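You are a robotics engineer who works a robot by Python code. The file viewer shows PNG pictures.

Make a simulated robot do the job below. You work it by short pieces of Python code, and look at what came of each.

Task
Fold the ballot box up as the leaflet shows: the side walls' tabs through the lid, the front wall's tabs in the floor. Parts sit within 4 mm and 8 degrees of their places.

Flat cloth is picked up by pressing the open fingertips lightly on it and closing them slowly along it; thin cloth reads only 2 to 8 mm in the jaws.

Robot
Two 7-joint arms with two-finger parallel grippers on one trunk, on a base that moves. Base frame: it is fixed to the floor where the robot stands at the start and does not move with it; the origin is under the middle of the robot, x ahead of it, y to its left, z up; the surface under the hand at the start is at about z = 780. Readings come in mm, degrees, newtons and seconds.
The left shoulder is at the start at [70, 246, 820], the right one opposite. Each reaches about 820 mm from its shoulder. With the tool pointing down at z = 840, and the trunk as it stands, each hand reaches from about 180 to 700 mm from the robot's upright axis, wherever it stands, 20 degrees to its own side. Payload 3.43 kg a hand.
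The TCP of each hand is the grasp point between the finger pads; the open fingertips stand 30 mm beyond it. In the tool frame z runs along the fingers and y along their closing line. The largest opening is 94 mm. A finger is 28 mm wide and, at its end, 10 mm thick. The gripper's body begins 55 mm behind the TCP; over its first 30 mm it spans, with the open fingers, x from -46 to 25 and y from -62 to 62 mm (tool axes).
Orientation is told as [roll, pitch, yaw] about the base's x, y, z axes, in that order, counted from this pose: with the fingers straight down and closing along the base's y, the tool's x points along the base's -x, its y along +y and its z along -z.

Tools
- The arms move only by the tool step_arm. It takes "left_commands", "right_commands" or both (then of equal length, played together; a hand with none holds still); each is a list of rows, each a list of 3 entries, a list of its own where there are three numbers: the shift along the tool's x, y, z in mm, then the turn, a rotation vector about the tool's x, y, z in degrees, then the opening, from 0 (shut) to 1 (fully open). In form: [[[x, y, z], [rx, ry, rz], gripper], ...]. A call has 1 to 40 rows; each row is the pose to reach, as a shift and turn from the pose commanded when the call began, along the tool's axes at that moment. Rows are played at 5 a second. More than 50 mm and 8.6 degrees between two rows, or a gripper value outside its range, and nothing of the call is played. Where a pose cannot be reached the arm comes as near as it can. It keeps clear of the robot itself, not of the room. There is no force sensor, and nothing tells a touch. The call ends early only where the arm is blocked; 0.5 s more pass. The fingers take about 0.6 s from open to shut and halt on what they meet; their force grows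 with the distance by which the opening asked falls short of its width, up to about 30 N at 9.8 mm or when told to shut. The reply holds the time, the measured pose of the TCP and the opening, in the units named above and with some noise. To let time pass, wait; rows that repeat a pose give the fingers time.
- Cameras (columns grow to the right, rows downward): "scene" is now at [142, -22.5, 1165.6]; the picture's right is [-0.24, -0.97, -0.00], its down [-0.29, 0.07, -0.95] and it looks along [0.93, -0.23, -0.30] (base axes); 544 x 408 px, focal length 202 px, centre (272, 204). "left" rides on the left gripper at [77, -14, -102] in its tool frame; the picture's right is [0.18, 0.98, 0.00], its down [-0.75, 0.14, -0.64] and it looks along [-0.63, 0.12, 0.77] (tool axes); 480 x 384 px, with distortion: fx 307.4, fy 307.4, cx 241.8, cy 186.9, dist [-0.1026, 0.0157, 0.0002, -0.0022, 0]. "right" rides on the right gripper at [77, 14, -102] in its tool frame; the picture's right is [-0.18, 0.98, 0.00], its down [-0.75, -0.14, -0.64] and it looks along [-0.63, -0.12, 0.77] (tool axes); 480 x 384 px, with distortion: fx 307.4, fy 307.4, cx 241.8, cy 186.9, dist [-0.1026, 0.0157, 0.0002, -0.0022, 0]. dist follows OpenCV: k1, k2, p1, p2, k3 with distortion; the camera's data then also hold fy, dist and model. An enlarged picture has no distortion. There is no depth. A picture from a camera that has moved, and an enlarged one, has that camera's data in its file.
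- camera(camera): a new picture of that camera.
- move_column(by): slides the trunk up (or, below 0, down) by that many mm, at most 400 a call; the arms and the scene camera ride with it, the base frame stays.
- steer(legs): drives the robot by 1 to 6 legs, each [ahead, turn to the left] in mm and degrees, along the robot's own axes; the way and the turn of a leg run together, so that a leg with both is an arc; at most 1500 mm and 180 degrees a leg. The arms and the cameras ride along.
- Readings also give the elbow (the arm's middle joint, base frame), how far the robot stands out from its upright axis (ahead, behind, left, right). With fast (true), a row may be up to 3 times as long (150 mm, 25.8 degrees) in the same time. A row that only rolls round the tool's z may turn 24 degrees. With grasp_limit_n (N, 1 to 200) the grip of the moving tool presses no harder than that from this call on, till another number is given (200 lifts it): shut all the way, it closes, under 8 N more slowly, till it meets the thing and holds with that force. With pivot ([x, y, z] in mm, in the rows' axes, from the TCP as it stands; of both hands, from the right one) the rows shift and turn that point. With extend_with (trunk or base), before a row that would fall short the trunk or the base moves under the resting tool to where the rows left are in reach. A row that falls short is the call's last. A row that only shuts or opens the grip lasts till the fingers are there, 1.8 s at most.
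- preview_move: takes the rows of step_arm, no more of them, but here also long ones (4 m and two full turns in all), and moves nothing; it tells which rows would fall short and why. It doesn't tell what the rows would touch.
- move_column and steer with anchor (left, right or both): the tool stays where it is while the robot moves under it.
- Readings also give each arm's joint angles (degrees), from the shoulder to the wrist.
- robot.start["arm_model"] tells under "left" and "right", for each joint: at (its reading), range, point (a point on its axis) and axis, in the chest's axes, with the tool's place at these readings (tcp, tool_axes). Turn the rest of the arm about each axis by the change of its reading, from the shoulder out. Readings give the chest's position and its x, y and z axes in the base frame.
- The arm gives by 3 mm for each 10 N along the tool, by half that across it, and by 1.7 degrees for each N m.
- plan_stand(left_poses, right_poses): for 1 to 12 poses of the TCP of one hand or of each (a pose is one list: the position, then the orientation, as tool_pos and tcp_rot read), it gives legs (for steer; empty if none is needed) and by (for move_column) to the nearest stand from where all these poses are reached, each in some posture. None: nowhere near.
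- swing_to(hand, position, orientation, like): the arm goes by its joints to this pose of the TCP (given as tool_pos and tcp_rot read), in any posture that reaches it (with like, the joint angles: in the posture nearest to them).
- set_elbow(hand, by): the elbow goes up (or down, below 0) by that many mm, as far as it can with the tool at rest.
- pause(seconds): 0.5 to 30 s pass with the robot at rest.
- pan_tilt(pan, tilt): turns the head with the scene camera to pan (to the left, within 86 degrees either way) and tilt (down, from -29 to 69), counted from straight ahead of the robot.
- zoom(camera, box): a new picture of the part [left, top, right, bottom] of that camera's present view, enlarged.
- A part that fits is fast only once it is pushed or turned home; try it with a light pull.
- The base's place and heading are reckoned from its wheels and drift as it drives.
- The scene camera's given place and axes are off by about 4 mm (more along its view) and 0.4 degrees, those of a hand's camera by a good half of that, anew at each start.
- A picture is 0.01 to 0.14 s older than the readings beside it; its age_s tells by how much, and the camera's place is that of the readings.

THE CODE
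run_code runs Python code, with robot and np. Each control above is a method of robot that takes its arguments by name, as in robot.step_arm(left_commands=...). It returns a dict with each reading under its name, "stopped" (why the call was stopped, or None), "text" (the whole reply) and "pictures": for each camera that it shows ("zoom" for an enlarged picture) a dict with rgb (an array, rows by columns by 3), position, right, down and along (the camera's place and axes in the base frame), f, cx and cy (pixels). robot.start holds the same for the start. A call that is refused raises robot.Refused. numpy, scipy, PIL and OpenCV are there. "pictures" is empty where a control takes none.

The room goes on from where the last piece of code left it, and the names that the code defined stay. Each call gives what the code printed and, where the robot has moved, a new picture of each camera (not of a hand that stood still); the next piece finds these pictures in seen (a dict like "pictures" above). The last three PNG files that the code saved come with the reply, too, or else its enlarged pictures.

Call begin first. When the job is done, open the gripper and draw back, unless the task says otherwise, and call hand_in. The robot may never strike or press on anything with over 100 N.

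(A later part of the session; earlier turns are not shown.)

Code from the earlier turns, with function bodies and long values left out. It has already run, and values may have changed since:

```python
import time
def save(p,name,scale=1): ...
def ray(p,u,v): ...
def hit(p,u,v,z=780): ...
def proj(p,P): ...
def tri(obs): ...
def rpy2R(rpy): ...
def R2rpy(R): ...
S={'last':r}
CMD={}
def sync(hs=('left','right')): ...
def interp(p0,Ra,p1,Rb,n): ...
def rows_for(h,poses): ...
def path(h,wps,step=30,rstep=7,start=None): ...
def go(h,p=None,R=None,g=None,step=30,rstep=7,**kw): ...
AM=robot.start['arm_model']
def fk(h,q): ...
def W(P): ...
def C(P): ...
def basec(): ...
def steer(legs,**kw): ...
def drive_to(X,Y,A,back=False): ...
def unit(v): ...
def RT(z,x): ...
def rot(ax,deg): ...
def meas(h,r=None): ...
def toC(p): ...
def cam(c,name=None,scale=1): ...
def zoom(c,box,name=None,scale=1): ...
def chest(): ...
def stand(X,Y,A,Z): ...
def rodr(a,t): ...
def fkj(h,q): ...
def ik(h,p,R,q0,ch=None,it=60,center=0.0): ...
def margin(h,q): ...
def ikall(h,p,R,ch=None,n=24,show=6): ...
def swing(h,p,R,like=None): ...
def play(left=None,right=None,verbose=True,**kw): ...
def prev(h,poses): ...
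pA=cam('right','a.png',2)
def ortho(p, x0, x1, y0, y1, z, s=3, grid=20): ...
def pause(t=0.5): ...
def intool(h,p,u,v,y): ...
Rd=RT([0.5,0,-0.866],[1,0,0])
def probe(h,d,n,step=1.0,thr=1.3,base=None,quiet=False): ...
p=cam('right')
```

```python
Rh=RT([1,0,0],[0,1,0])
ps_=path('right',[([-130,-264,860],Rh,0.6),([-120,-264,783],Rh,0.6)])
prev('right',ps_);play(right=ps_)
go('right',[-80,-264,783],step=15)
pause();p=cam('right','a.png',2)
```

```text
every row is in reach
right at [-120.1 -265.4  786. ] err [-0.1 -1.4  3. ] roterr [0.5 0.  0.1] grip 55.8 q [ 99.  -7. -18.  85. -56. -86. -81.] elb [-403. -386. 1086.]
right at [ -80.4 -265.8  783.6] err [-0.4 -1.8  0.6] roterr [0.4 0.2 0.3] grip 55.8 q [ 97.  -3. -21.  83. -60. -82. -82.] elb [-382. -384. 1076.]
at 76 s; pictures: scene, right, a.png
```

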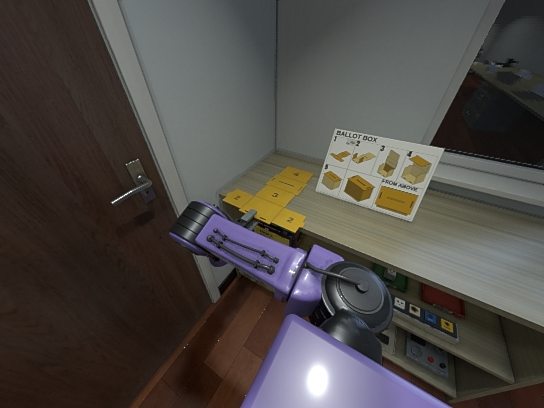

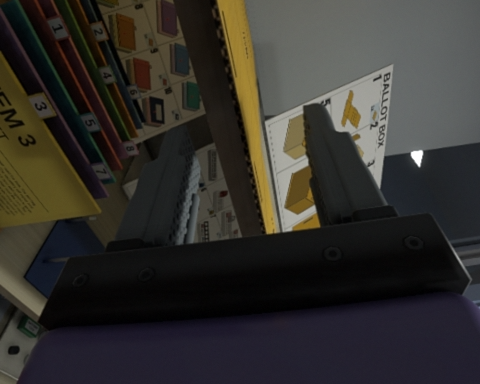

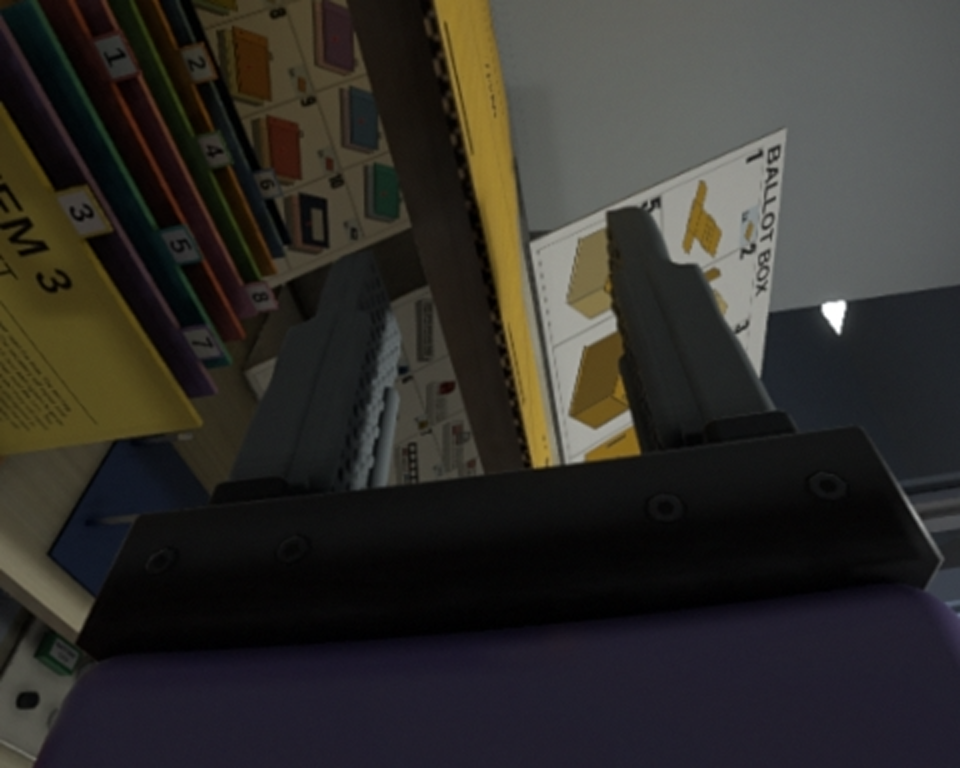

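```python
go('right',[-48,-264,783],step=10)
def grip(h,g,n=2,**kw):
    p,R=CMD[h];return play(**{h:[(p,R,g)]*n},**kw)
grip('right',0.2)
grip('right',0.0,n=3,grasp_limit_n=25)
go('right',[-48,-264,813],step=6)
pause()
p=cam('right','a.png',2)
z=zoom('scene',[205,150,335,248],'b.png',2)
```

```text
right at [ -48.5 -264.3  783.7] err [-0.5 -0.3  0.7] roterr [0.4 0.2 0.3] grip 55.8 q [ 96.   0. -23.  80. -63. -80. -84.] elb [-364. -383. 1072.]
right at [ -48.3 -264.4  783.5] err [-0.3 -0.4  0.5] roterr [0.3 0.2 0.3] grip 18.9 q [ 96.   0. -23.  80. -63. -80. -84.] elb [-364. -385. 1070.]
right at [ -48.1 -264.2  783.9] err [-0.1 -0.2  0.9] roterr [0.3 0.2 0.2] grip 6.6 q [ 96.   0. -23.  80. -63. -79. -84.] elb [-365. -384. 1076.]
right at [ -46.1 -265.4  812.6] err [ 1.9 -1.4 -0.4] roterr [0.3 0.4 0.2] grip 6.6 q [101.   0. -23.  85. -65. -79. -84.] elb [-370. -386. 1100.]
at 81 s; pictures: scene, right, a.png, b.png
```

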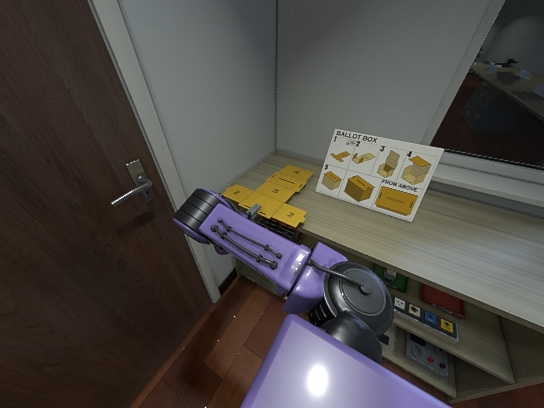

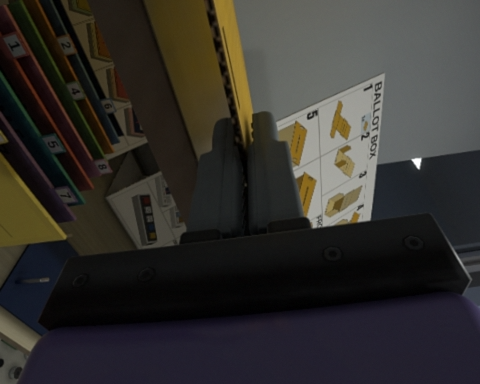

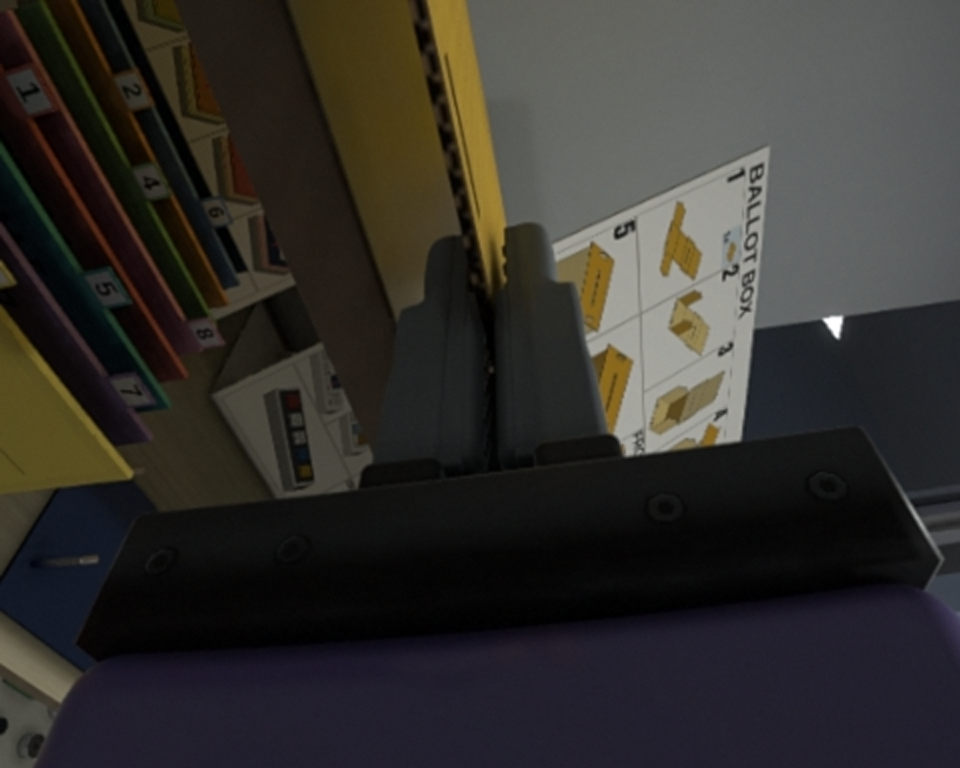

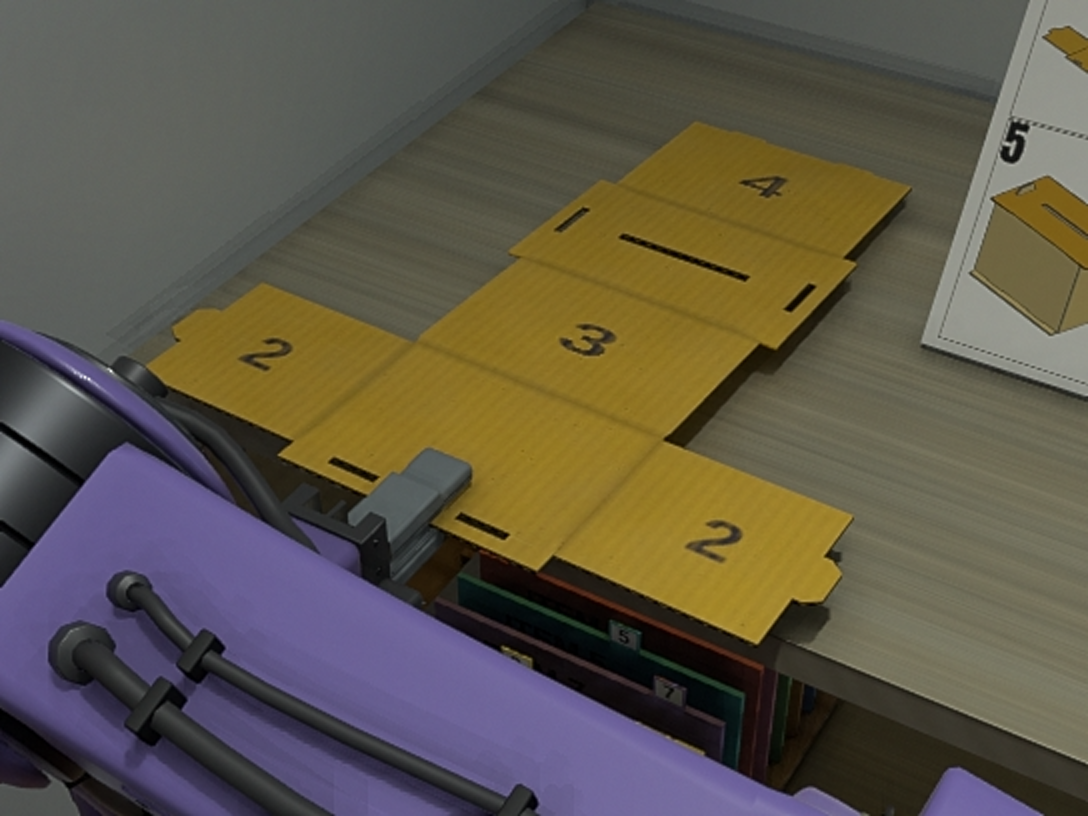

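```python
grip('right',0.0,n=4,grasp_limit_n=200)
go('right',[-48,-264,840],step=6)
pause()
z=zoom('right',[195,60,315,156],'a.png',2)
z=zoom('scene',[205,150,335,248],'b.png',2)
print(hit(z,697/2,122/2,840))
```

```text
right at [ -46.  -265.6  812.7] err [ 2.  -1.6 -0.3] roterr [0.3 0.2 0.2] grip 6.6 q [101.   0. -23.  85. -65. -79. -84.] elb [-370. -386. 1100.]
right at [ -47.8 -264.8  840.8] err [ 0.2 -0.8  0.8] roterr [0.3 0.4 0.3] grip 6.6 q [106.  -1. -24.  89. -66. -78. -86.] elb [-372. -389. 1125.]
[ 336.1 -232.8  840. ]
at 84 s; pictures: scene, right, a.png, b.png
```

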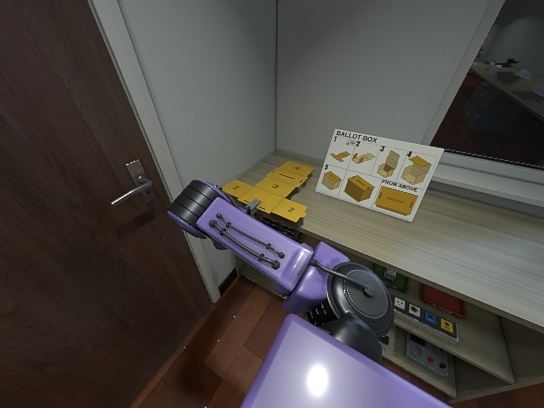

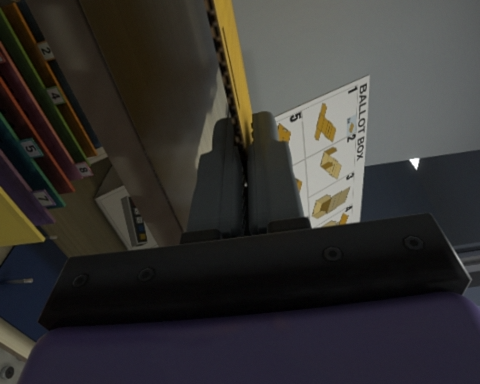

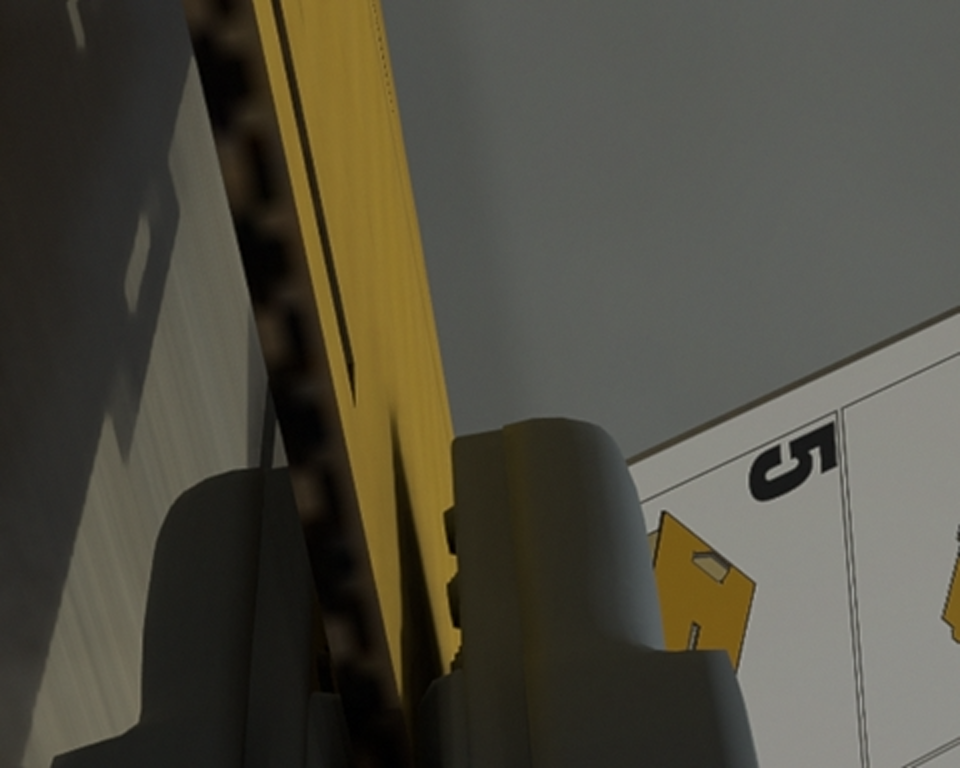

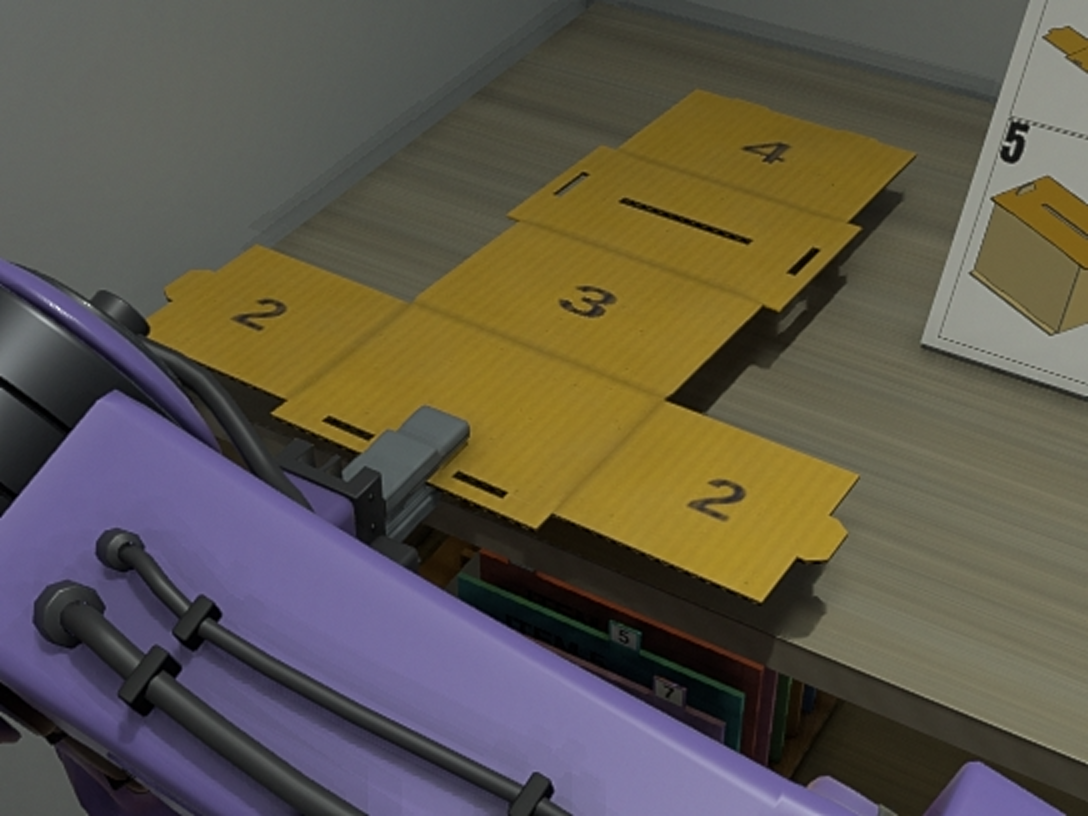

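```python
ps_=path('right',[([-248,-290,840],None,None)],step=12)
prev('right',ps_);play(right=ps_)
S['last']=robot.pan_tilt(pan=86,tilt=45);cam('scene','a.png',1.5)
S['last']=robot.pan_tilt(pan=-86,tilt=40);p1=cam('scene','b.png',2)
S['last']=robot.pan_tilt(pan=-65,tilt=40)
```

```text
every row is in reach
right at [-247.9 -291.6  841.1] err [ 0.1 -1.6  1.1] roterr [0.2 0.4 0.3] grip 6.6 q [ 114.  -10.    2.  100.  -44. -109.  -69.] elb [-432. -403. 1159.]
at 95 s; pictures: scene, right, a.png, b.png
```

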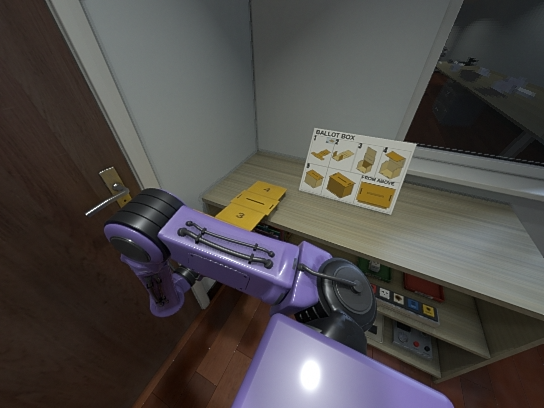

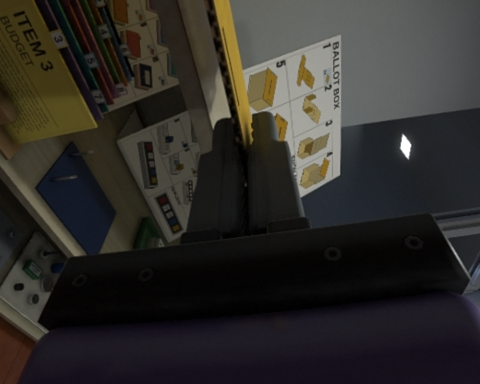

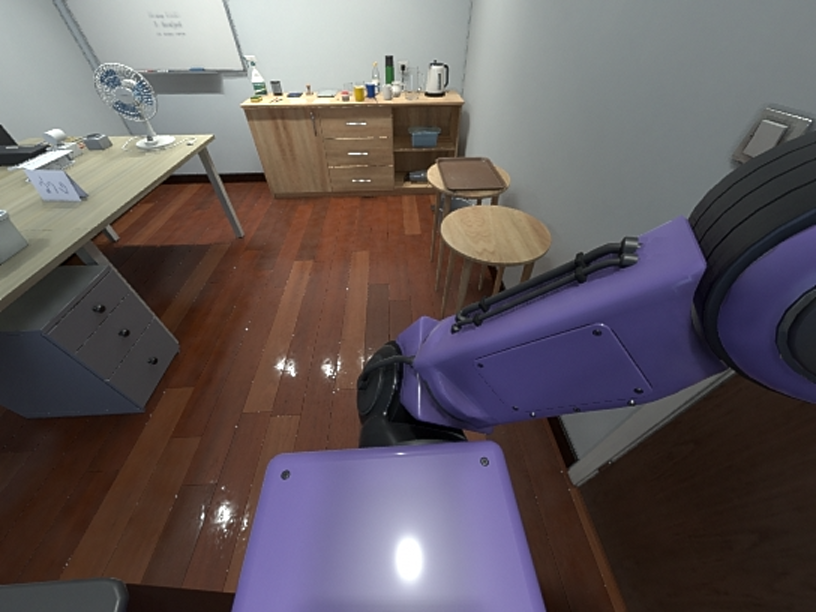

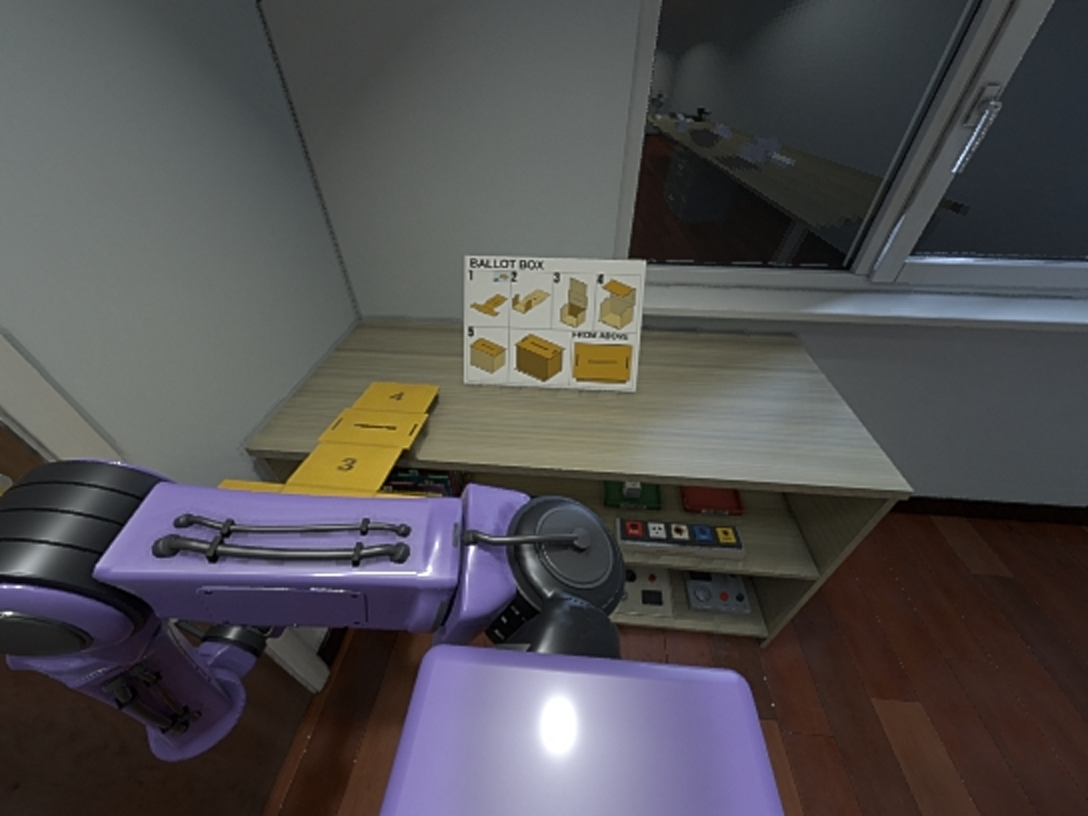

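```python
print('counter',[hit(p1,u/2,v/2,781) for u,v in [(912,489),(794,333),(246,445),(464,384),(637,391)]])
S['last']=robot.pan_tilt(pan=86,tilt=60);p=cam('scene','a.png',2)
S['last']=robot.pan_tilt(pan=86,tilt=45);p=cam('scene')
print('desk',[hit(p,u/1.5,v/1.5,0) for u,v in [(180,347),(145,412),(22,418),(240,237)]],[hit(p,u/1.5,v/1.5,740) for u,v in [(213,135),(0,300)]])
S['last']=robot.pan_tilt(pan=-65,tilt=40)
```

```text
counter [array([    1.7, -1335.9,   781. ]), array([  587.9, -1344.2,   781. ]), array([  9.4, -21.5, 781. ]), array([ 256.8, -425. ,  781. ]), array([ 263.3, -852. ,  781. ])]
desk [array([-1830.3, -1914.1,     0. ]), array([-1443.3, -1899.1,     0. ]), array([-1448.3, -2458.2,     0. ]), array([-2976.2, -1952.2,     0. ])] [array([-3069.4, -1879.1,   740. ]), array([-1439.5, -1882.6,   740. ])]
at 101 s; pictures: scene, a.png
```

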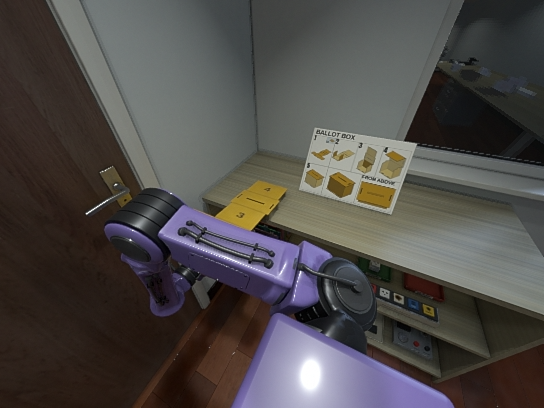

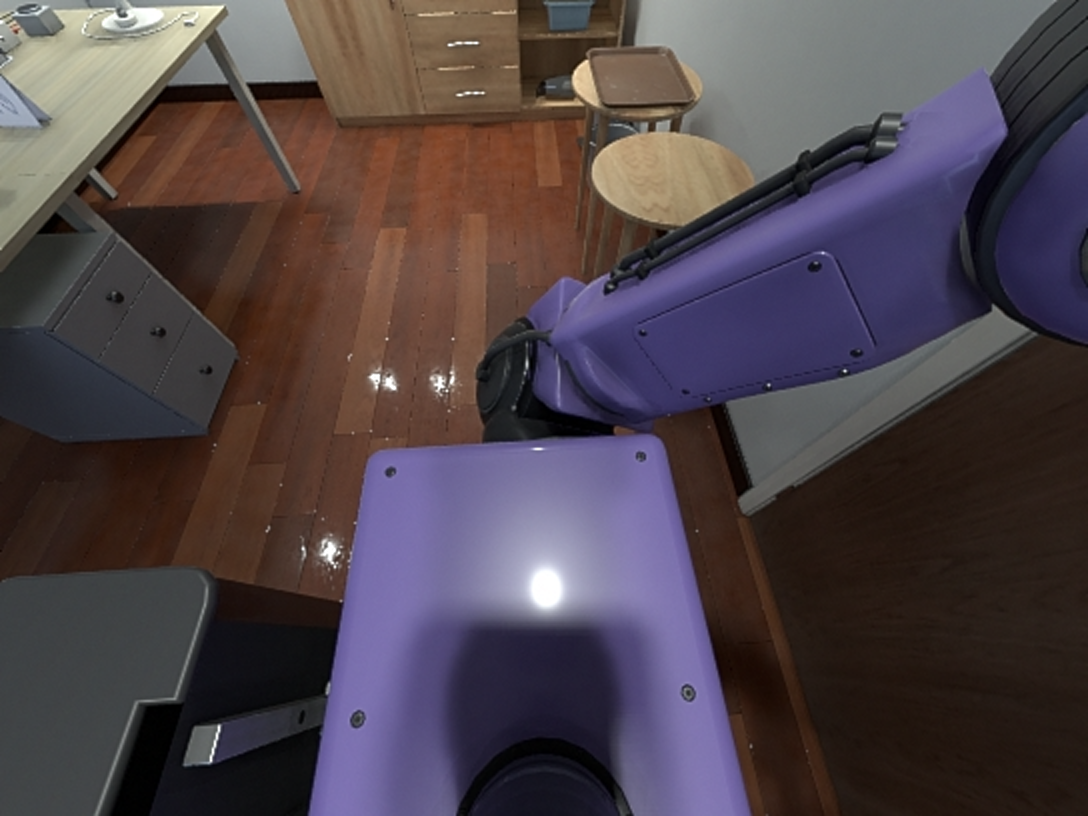

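```python
steer([[-350,0]])
print(CMD['right'][0]);cam('scene','a.png',1.5)
steer([[-350,0]])
print(CMD['right'][0],CMD['right'][1])
```

```text
stopped None base C [ -615.1 -1095.4    90.7] out [556.0, 272.0, 311.0, 408.0]
[-244.8 -638.8  841.3]
stopped None base C [ -609.2 -1443.5    90.9] out [558.0, 272.0, 311.0, 408.0]
[-238.  -985.5  841.8] [[-0.  0.  1.]
 [ 1.  0.  0.]
 [ 0.  1. -0.]]
at 107 s; pictures: scene, right, left, a.png
```

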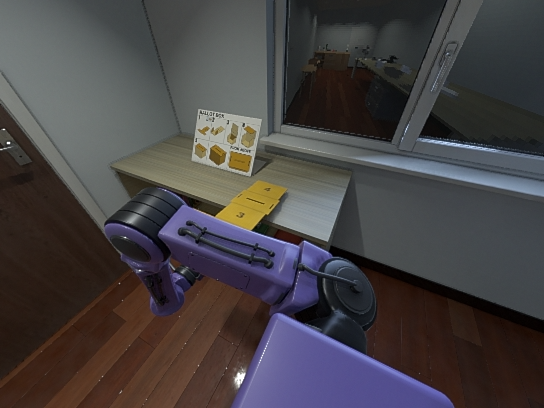

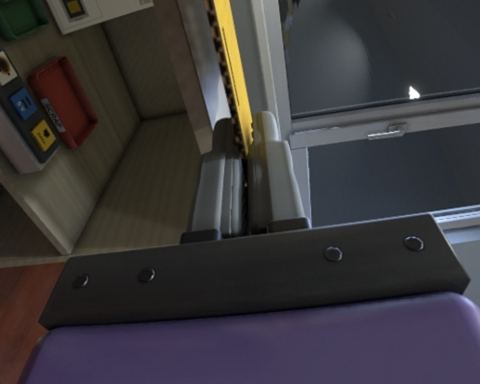

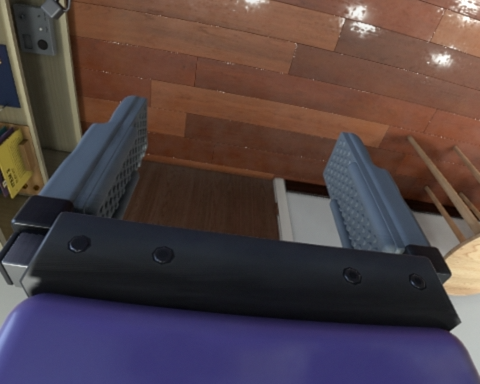

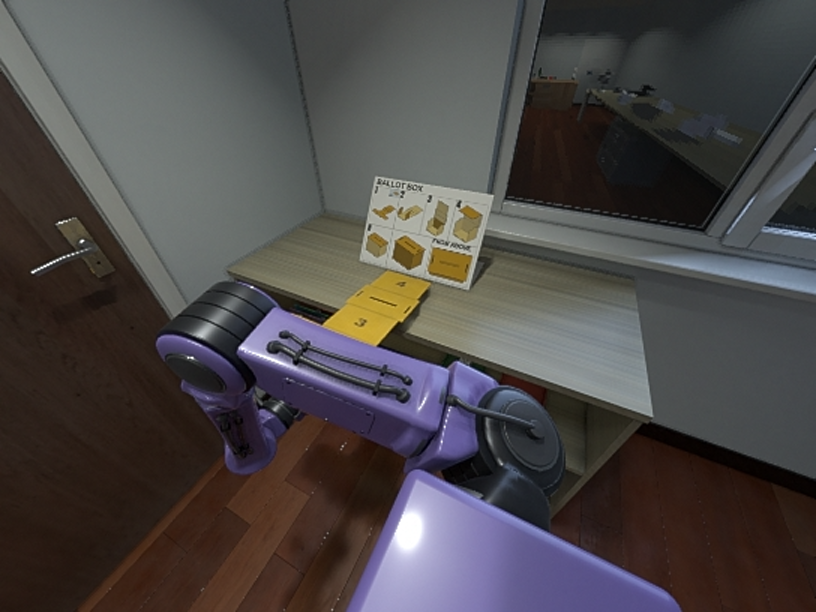

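```python
ps_=path('right',[([-170,-1060,841],Rh,None),([-48,-1110,830],Rh,None)],step=12)
prev('right',ps_);play(right=ps_)
S['last']=robot.set_elbow(hand='right',by=-100);print(S['last']['text']);
pause()
p=cam('scene','a.png',2);p3=cam('right','b.png',2)
```

```text
every row is in reach
right at [  -48.  -1109.5   829.6] err [-0.   0.5 -0.4] roterr [ 0.2 -0.3 -0. ] grip 6.6 q [112.   7. -19. 117. -78. -92. -55.] elb [ -322. -1094.  1156.]
t: 112.8
left_tool_pos: [238.9, 284.1, 1274.9]
left_tcp_rot: [-0.1, -0.1, 14.9]
left_grip_width: 93.8
left_joint angles: [148.9, -12.8, 30.2, 31.8, 59.0, -153.8, 94.6]
left_elbow: [-42.7, 354.7, 1295.1]
right_tool_pos: [232.9, -330.3, 829.4]
right_tcp_rot: [90.2, 0.2, -165.7]
right_grip_width: 6.6
right_joint angles: [96.4, -22.6, -37.9, 117.4, -68.1, -55.0, -65.3]
right_elbow: [143.4, 74.8, 1078.5]
right hand out of reach, approached as far as the arm can: row 1
trunk travel left (down, up): [-651.0, 189.0]
robot x, y, heading: [-229.2, 130.8, 15.2]
stands out: [540.0, 272.0, 311.0, 597.0]
chest position: [-227.7, 130.0, 1070.5]
chest axes: [[0.9659, 0.2588, -0.0002], [-0.2588, 0.9659, 0.0004], [0.0003, -0.0004, 1.0]]
head pan, tilt: [-65.0, 40.0]
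at 113 s; pictures: scene, right, a.png, b.png
```

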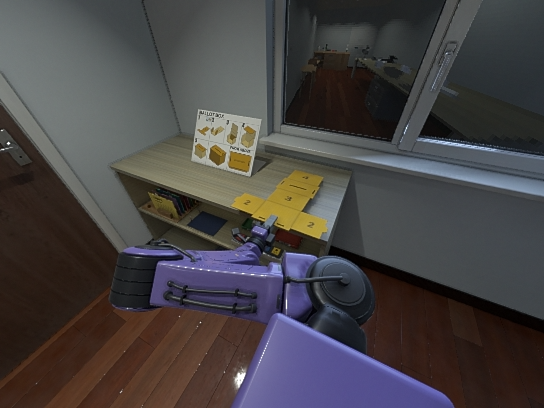

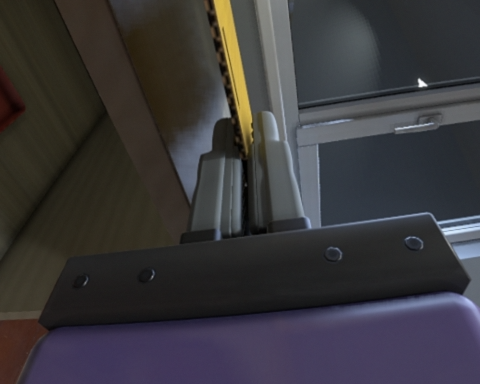

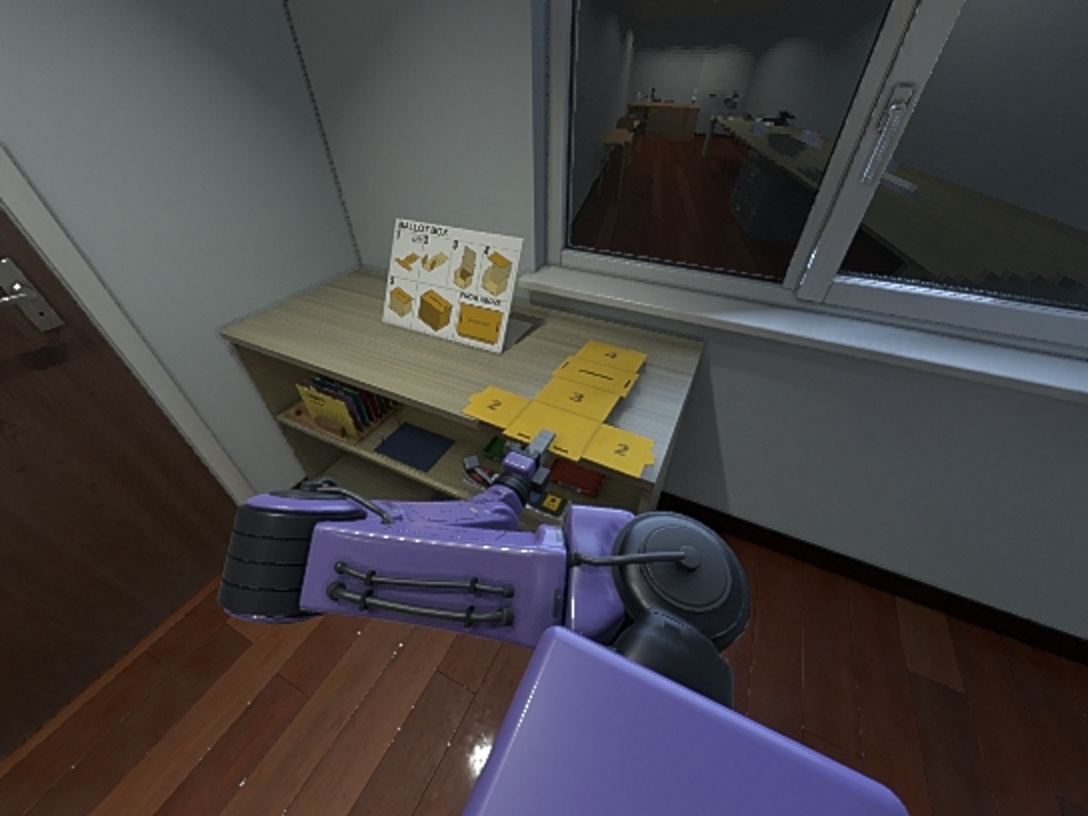

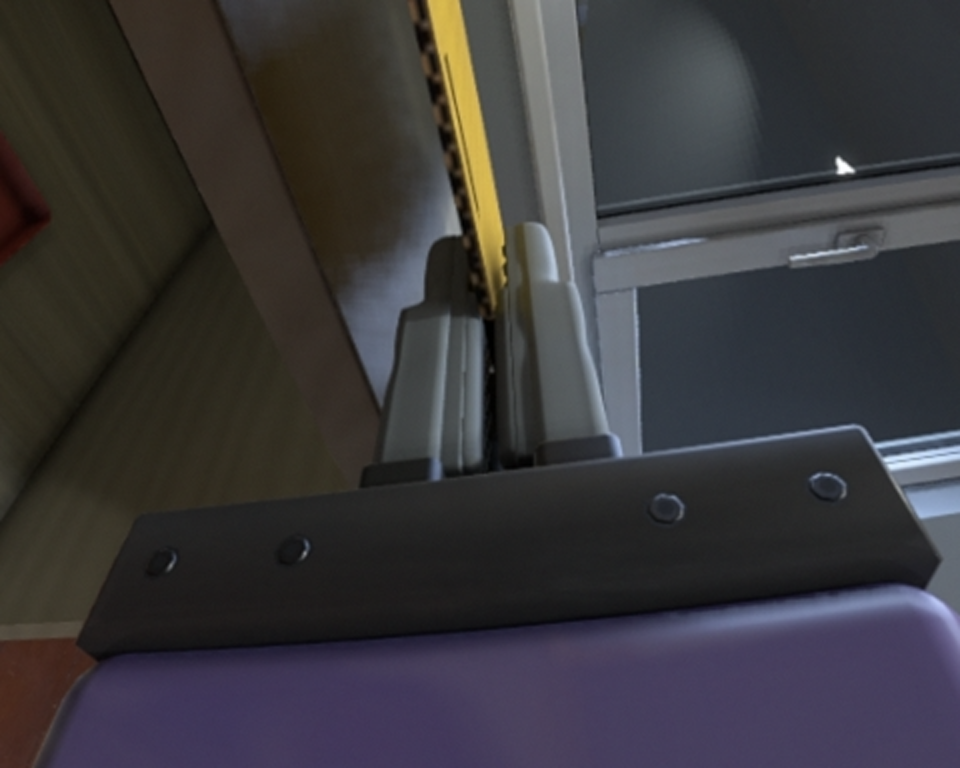

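```python
print([hit(p3,u/2,v/2,781) for u,v in [(214,0),(290,190),(380,410)]])
print([hit(p,u/2,v/2,781) for u,v in [(222,328),(450,405),(655,483),(705,341)]])
sync(['right'])
```

```text
[array([    1.9, -1040.4,   781. ]), array([    2.9, -1087.3,   781. ]), array([    3.7, -1169.2,   781. ])]
[array([ 27.3,  -5.3, 781. ]), array([  25.8, -842.8,  781. ]), array([    3.5, -1329.6,   781. ]), array([  582.3, -1331.8,   781. ])]
at 113 s; pictures: none, as the robot has not moved
```

```python
go('right',[-36,-1110,800],Rh,step=8)
go('right',[-36,-1110,783],step=4)
grip('right',0.2,n=2);grip('right',0.5,n=2)
go('right',[-120,-1110,783],step=15)
go('right',[-130,-1110,900],step=25)
pause();z=zoom('scene',[220,155,360,260],'a.png',2)
```

```text
right at [  -35.  -1110.3   799.5] err [ 1.  -0.3 -0.5] roterr [0.1 0.4 0. ] grip 6.6 q [ 96. -13. -33. 112. -71. -64. -61.] elb [ -421. -1086.  1075.]
right at [  -34.5 -1110.2   783.1] err [ 1.5 -0.2  0.1] roterr [ 0.   0.2 -0.1] grip 6.6 q [ 94. -10. -31. 109. -71. -68. -60.] elb [ -402. -1082.  1066.]
right at [  -34.4 -1110.1   782.8] err [ 1.6 -0.1 -0.2] roterr [ 0.   0.2 -0.1] grip 18.8 q [ 94. -10. -31. 109. -71. -68. -60.] elb [ -402. -1082.  1066.]
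right at [  -34.3 -1109.9   782.6] err [ 1.7  0.1 -0.4] roterr [ 0.   0.2 -0.1] grip 46.8 q [ 94. -10. -31. 109. -71. -68. -60.] elb [ -402. -1082.  1066.]
right at [ -119.3 -1111.7   784.5] err [ 0.7 -1.7  1.5] roterr [-0.1  0.2 -0. ] grip 46.8 q [102. -10. -15. 114. -61. -85. -56.] elb [ -412. -1083.  1105.]
right at [ -129.4 -1110.4   900.7] err [ 0.6 -0.4  0.7] roterr [-0.1  0.3 -0. ] grip 46.8 q [128. -10. -12. 131. -64. -88. -62.] elb [ -410. -1122.  1227.]
at 122 s; pictures: scene, right, a.png
```

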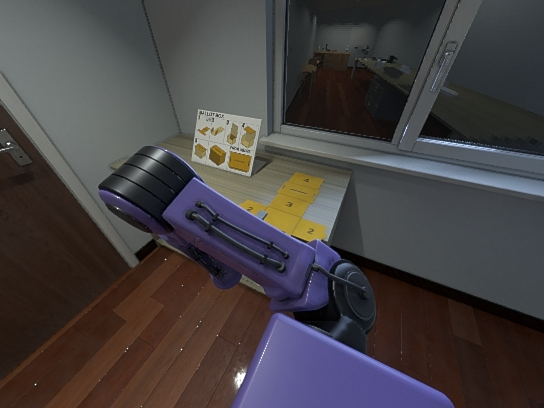

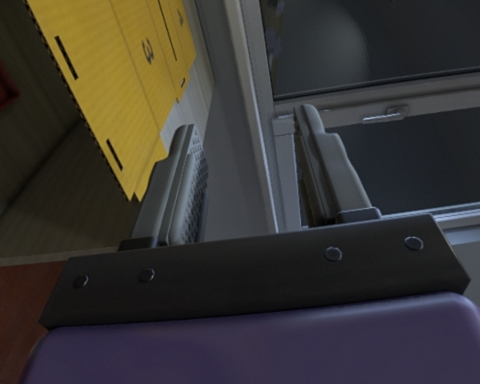

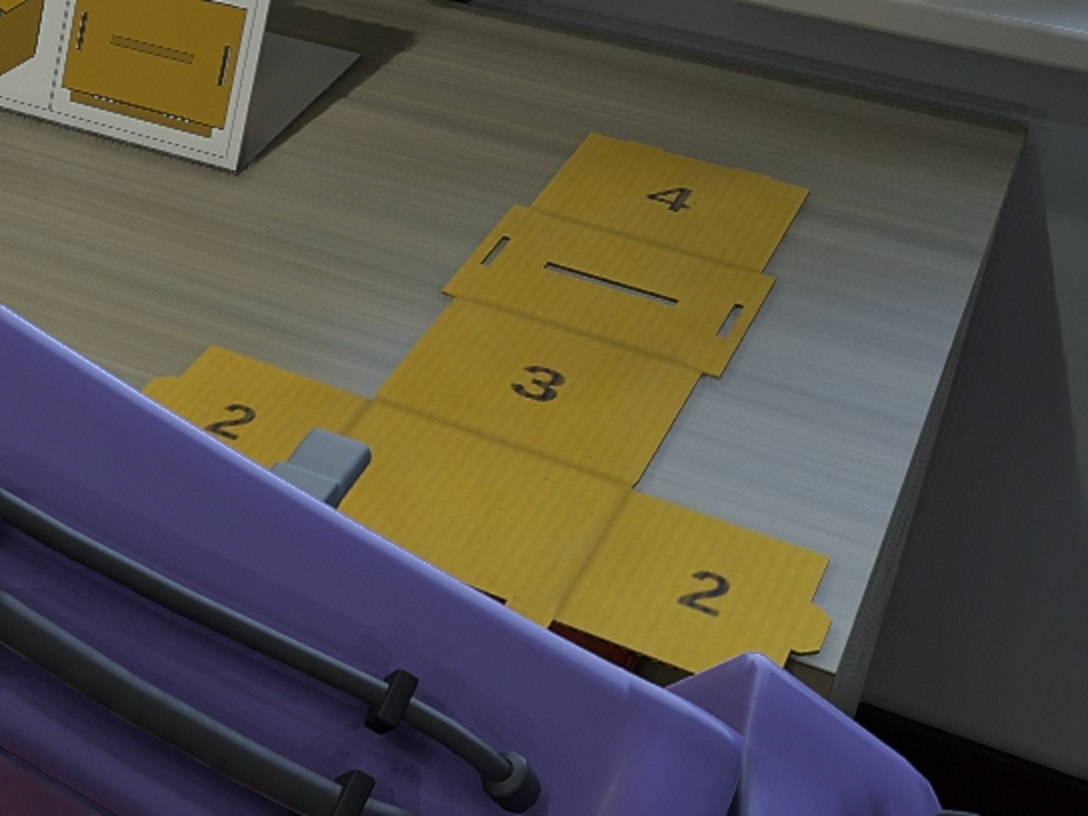

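```python
def track(h,poses,ch,n=10,seeds=None):
    lim=np.array(AM[h]['range']);rng=np.random.default_rng(1);res=[];starts=[]
    for i in range(n if seeds is None else len(seeds)):
        q0=rng.uniform(lim[:,0],lim[:,1])*0.7 if seeds is None else seeds[i]
        q,e,pts=ik(h,poses[0][0],poses[0][1],q0,ch,it=50,center=0.5)
        if e>3e-3 or any(np.abs(q-s).max()<25 for s in starts): continue
        starts.append(q);m=margin(h,q);qs=[q];ok=True;w=abs(q[5]);E=[pts[3]]
        for P in poses[1:]:
            q2,e,pts=ik(h,P[0],P[1],q,ch,it=25)
            if e>3e-3 or np.abs(q2-q).max()>60: ok=False;break
            q=q2;m=min(m,margin(h,q));qs.append(q);w=min(w,abs(q[5]));E.append(pts[3])
        if ok: res.append((min(m,w),qs,E))
    res.sort(key=lambda r:-r[0]);return res
def sidepose(F,s,th,r=125,xo=0,camx=-1):
    # F=(origin at floor centre line/back crease mid-plane, R); s=+1 left, -1 right
    o,R=F;d=np.array([0,s*np.cos(np.radians(th)),np.sin(np.radians(th))])
    return o+R@(np.array([-55+xo,s*78.5,0])+r*d),R@RT(-d,[camx,0,0])
F=(np.array([75.,-1110,870]),np.eye(3))
t0=time.time()
for st in [(-520,-1110,0,1000),(-520,-1110,0,1100),(-500,-1000,-15,1050),(-480,-900,-30,1050),(-560,-1110,0,1100)]:
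    ch=stand(*st)
    a=track('right',[([-110,-1110,783],RT([1,0,0],[0,-1,0])),([-35,-1110,783],RT([1,0,0],[0,-1,0])),([-35,-1110,870],RT([1,0,0],[0,-1,0]))],ch)
    b=track('left',[sidepose(F,1,t) for t in (0,20,40,60,80,100,115)],ch)
    print(st,[(round(x[0]),np.round(x[1][0]),np.round(x[1][-1])) for x in a[:1]],'\n   ',[(round(x[0]),np.round(x[1][0]),np.round(x[1][-1])) for x in b[:2]])
print(time.time()-t0)
```

```text
(-520, -1110, 0, 1000) [(20, array([ -2.,  15., 118., 121., 126., -78.,   3.]), array([ 10.,   6., 127., 122., 142., -76., -15.]))] 
    [(5, array([100.,  57.,  54.,  82.,  44., -84.,  -4.]), array([ 138.,  -18.,   32.,   56.,   10., -117.,   77.]))]
(-520, -1110, 0, 1100) [(24, array([  7.,  20., 108., 105., 127., -86.,  27.]), array([ 16.,  17., 115., 111., 140., -82.,  11.]))] 
    [(1, array([ 84.,  50.,  58.,  71.,  46., -89., -11.]), array([134., -22.,  26.,  64.,   4., -98.,  71.]))]
(-500, -1000, -15, 1050) [(14, array([  92.,   -0.,   35.,  121., -135., -143.,  106.]), array([ 116.,   -5.,   37.,  122., -134., -116.,   98.]))] 
    [(21, array([ 84.,  78.,  67., 104.,  31., -61., -19.]), array([ 127.,   -2.,   52.,   66.,   -7., -124.,  107.])), (4, array([109.,  72.,  37., 104.,  44., -64., -27.]), array([ 140.,  -19.,   24.,   66.,   15., -108.,   84.]))]
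(-480, -900, -30, 1050) [(13, array([ 103.,   -7.,   24.,  121.,  -59.,  124., -159.]), array([ 116.,    0.,   35.,  120.,  -42.,   99., -151.]))] 
    [(15, array([ 96.,  94.,  51., 120.,  34., -45., -35.]), array([ 114.,   10.,   71.,   67.,   -8., -146.,  140.]))]
(-560, -1110, 0, 1100) [(20, array([ 13.,  18., 109., 101., 131., -84.,  27.]), array([ 22.,  16., 116., 105., 144., -79.,  12.]))] 
    [(0, array([ 80.,  42.,  61.,  56.,  51., -96.,  -5.]), array([ 124.,  -23.,   23.,   48.,    6., -107.,   71.]))]
2.389178514480591
at 122 s; pictures: none, as the robot has not moved
```

```python
def chainpts(a,b,c):
    # hinge points in (x,z) of floor frame, origin at back crease
    u=lambda t:np.array([np.cos(np.radians(t)),0,np.sin(np.radians(t))])
    p1=111*u(a);p2=p1+110*u(a+b);p3=p2+110*u(a+b+c)
    return [np.zeros(3),p1,p2,p3],[u(a),u(a+b),u(a+b+c)]
def chainpose(F,ang,k,r,yoff,cams=1):
    o,R=F;P,U=chainpts(*ang)
    return o+R@(P[k]+r*U[k]+[0,yoff,0]),R@RT([0,-np.sign(yoff),0],cams*U[k])
def evalB(st,F,show=False,n=6):
    ch=stand(*st);o,R=F
    Hh=R@RT([1,0,0],[0,1,0]);hp=o+R@np.array([-110,0,0])
    out=[track('left',[(hp,Hh),(hp-[0,0,87],Hh),(hp-[0,0,87]-75*R[:,0],Hh)],ch,n)]
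    out.append(track('right',[sidepose(F,-1,t) for t in (0,20,40,60,80,100,110)],ch,n))
    out.append(track('right',[chainpose(F,(t,0,0),1,30,-100) for t in (0,20,40,60,80,95)],ch,n))
    out.append(track('right',[chainpose(F,(90,0,t),2,40,-80) for t in (0,25,50,75,105)]+[chainpose(F,(90,t,90),2,40,-80) for t in (0,25,50,70)],ch,n))
    if show:
        for x in out: print([(round(y[0]),np.round(y[1][0]),np.round(y[1][-1]),np.round(y[2][0]),np.round(y[2][-1])) for y in x[:1]])
    return [round(x[0][0]) if x else -9 for x in out]
t0=time.time()
for A in (0,20,40):
  for d in (430,510):
    for lat in (-100,0,100):
      for Z in (1070,1200):
        c=np.array([0,-1110,0])-rot([0,0,1],A)@np.array([d,lat,0])
        st=(round(c[0]),round(c[1]),A,Z)
        print(A,d,lat,st,evalB(st,F))
print(time.time()-t0)
```

```text
0 430 -100 (-430, -1010, 0, 1070) [22, 31, 10, 6]
0 430 -100 (-430, -1010, 0, 1200) [18, 28, -9, 2]
0 430 0 (-430, -1110, 0, 1070) [19, 21, 9, 0]
0 430 0 (-430, -1110, 0, 1200) [38, 4, -9, 2]
0 430 100 (-430, -1210, 0, 1070) [6, 0, 15, 0]
0 430 100 (-430, -1210, 0, 1200) [29, 0, -9, -9]
0 510 -100 (-510, -1010, 0, 1070) [18, 27, -9, 0]
0 510 -100 (-510, -1010, 0, 1200) [14, 18, -9, 2]
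0 510 0 (-510, -1110, 0, 1070) [24, 8, -9, 0]
0 510 0 (-510, -1110, 0, 1200) [31, 0, -9, 1]
0 510 100 (-510, -1210, 0, 1070) [16, 0, -9, -9]
0 510 100 (-510, -1210, 0, 1200) [25, 0, -9, -9]
20 430 -100 (-438, -1163, 20, 1070) [24, 3, 8, 0]
20 430 -100 (-438, -1163, 20, 1200) [34, 13, 12, 12]
20 430 0 (-404, -1257, 20, 1070) [10, -9, 16, -9]
20 430 0 (-404, -1257, 20, 1200) [32, -9, 26, 2]
20 430 100 (-370, -1351, 20, 1070) [1, -9, 16, 2]
20 430 100 (-370, -1351, 20, 1200) [25, 9, 26, 2]
20 510 -100 (-513, -1190, 20, 1070) [22, 28, 1, 0]
20 510 -100 (-513, -1190, 20, 1200) [27, 30, -9, 26]
20 510 0 (-479, -1284, 20, 1070) [14, 22, 10, 0]
20 510 0 (-479, -1284, 20, 1200) [23, 3, -9, -9]
20 510 100 (-445, -1378, 20, 1070) [12, 0, 19, 14]
20 510 100 (-445, -1378, 20, 1200) [27, 0, -9, 6]
40 430 -100 (-394, -1310, 40, 1070) [16, -9, 0, -9]
40 430 -100 (-394, -1310, 40, 1200) [34, -9, 13, -9]
40 430 0 (-329, -1386, 40, 1070) [8, -9, -9, -9]
40 430 0 (-329, -1386, 40, 1200) [30, -9, 8, -9]
40 430 100 (-265, -1463, 40, 1070) [4, -9, -9, -9]
40 430 100 (-265, -1463, 40, 1200) [27, -9, 10, 2]
40 510 -100 (-455, -1361, 40, 1070) [13, -9, 11, -9]
40 510 -100 (-455, -1361, 40, 1200) [41, -9, 26, 2]
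40 510 0 (-391, -1438, 40, 1070) [20, -9, 12, 0]
40 510 0 (-391, -1438, 40, 1200) [41, 1, 22, 9]
40 510 100 (-326, -1514, 40, 1070) [17, -9, 13, 8]
40 510 100 (-326, -1514, 40, 1200) [38, 0, 24, 16]
26.72998070716858
at 122 s; pictures: none, as the robot has not moved
```

```python
go('right',[-150,-1080,1000],g=1)
ikall('right',[-330,-1050,1200],RT([0,0.7,-0.7],[0,0,1]),show=4)
swing('right',[-330,-1050,1200],RT([0,0.7,-0.7],[0,0,1]),like=[100,80,60,110,10,60,30])
print(S['last']['stands out'])
drive_to(-475,-1110,0)
S['last']=robot.pan_tilt(pan=0,tilt=50)
print(CMD['left'][0],CMD['right'][0])
```

```text
right at [ -149.5 -1080.7  1000.3] err [ 0.5 -0.7  0.3] roterr [-0.2  0.3 -0.1] grip 94.1 q [151. -10.  -8. 135. -60. -92. -80.] elb [ -415. -1202.  1305.]
  m15 [137.  78.  98. 129.  55. 121.  10.] elbow [  -88. -1310.  1138.] wrist [ -330. -1184.  1334.]
  m15 [ 137.   78.   98.  129.  -42. -121.  -86.] elbow [  -88. -1310.  1138.] wrist [ -330. -1184.  1334.]
  m15 [ -24.  102. -102.  129.   60.  116.   13.] elbow [  -88. -1325.  1149.] wrist [ -330. -1184.  1334.]
  m15 [ -25.  102. -101.  129.  -42. -117.  -90.] elbow [  -88. -1324.  1148.] wrist [ -330. -1184.  1334.]
Traceback (most recent call last):
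  File "code32", line 4, in <module>
    swing('right',[-330,-1050,1200],RT([0,0.7,-0.7],[0,0,1]),like=[100,80,60,110,10,60,30])
    ~~~~~^^^^^^^^^^^^^^^^^^^^^^^^^^^^^^^^^^^^^^^^^^^^^^^^^^^^^^^^^^^^^^^^^^^^^^^^^^^^^^^^^^
  File "code9", line 65, in swing
    r=robot.swing_to(hand=h,position=[float(x) for x in W(p)],orientation=[float(x) for x in R2rpy(RC@R)],**kw);S['last']=r
Refused: it found no way there; nothing moved
at 123 s; pictures: scene, right
```

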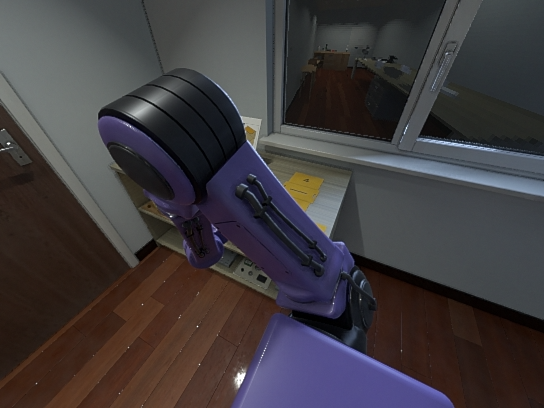

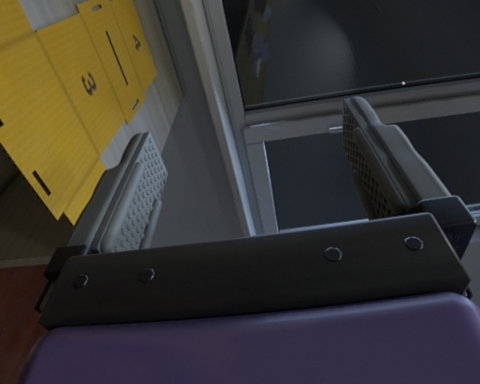

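```python
drive_to(-475,-1110,0)
S['last']=robot.pan_tilt(pan=0,tilt=50)
print(CMD['left'][0],CMD['right'][0],chest())
```

```text
stopped None base C [ -476.2 -1116.5    -0.9] out [540.0, 272.0, 311.0, 495.0]
[   16.7 -1093.   1274.8] [ -127.6 -1583.6   999.9] (array([ -473.8, -1111.9,  1071.6]), array([[ 1.,  0.,  0.],
       [-0.,  1., -0.],
       [-0.,  0.,  1.]]))
at 132 s; pictures: scene, right, left
```

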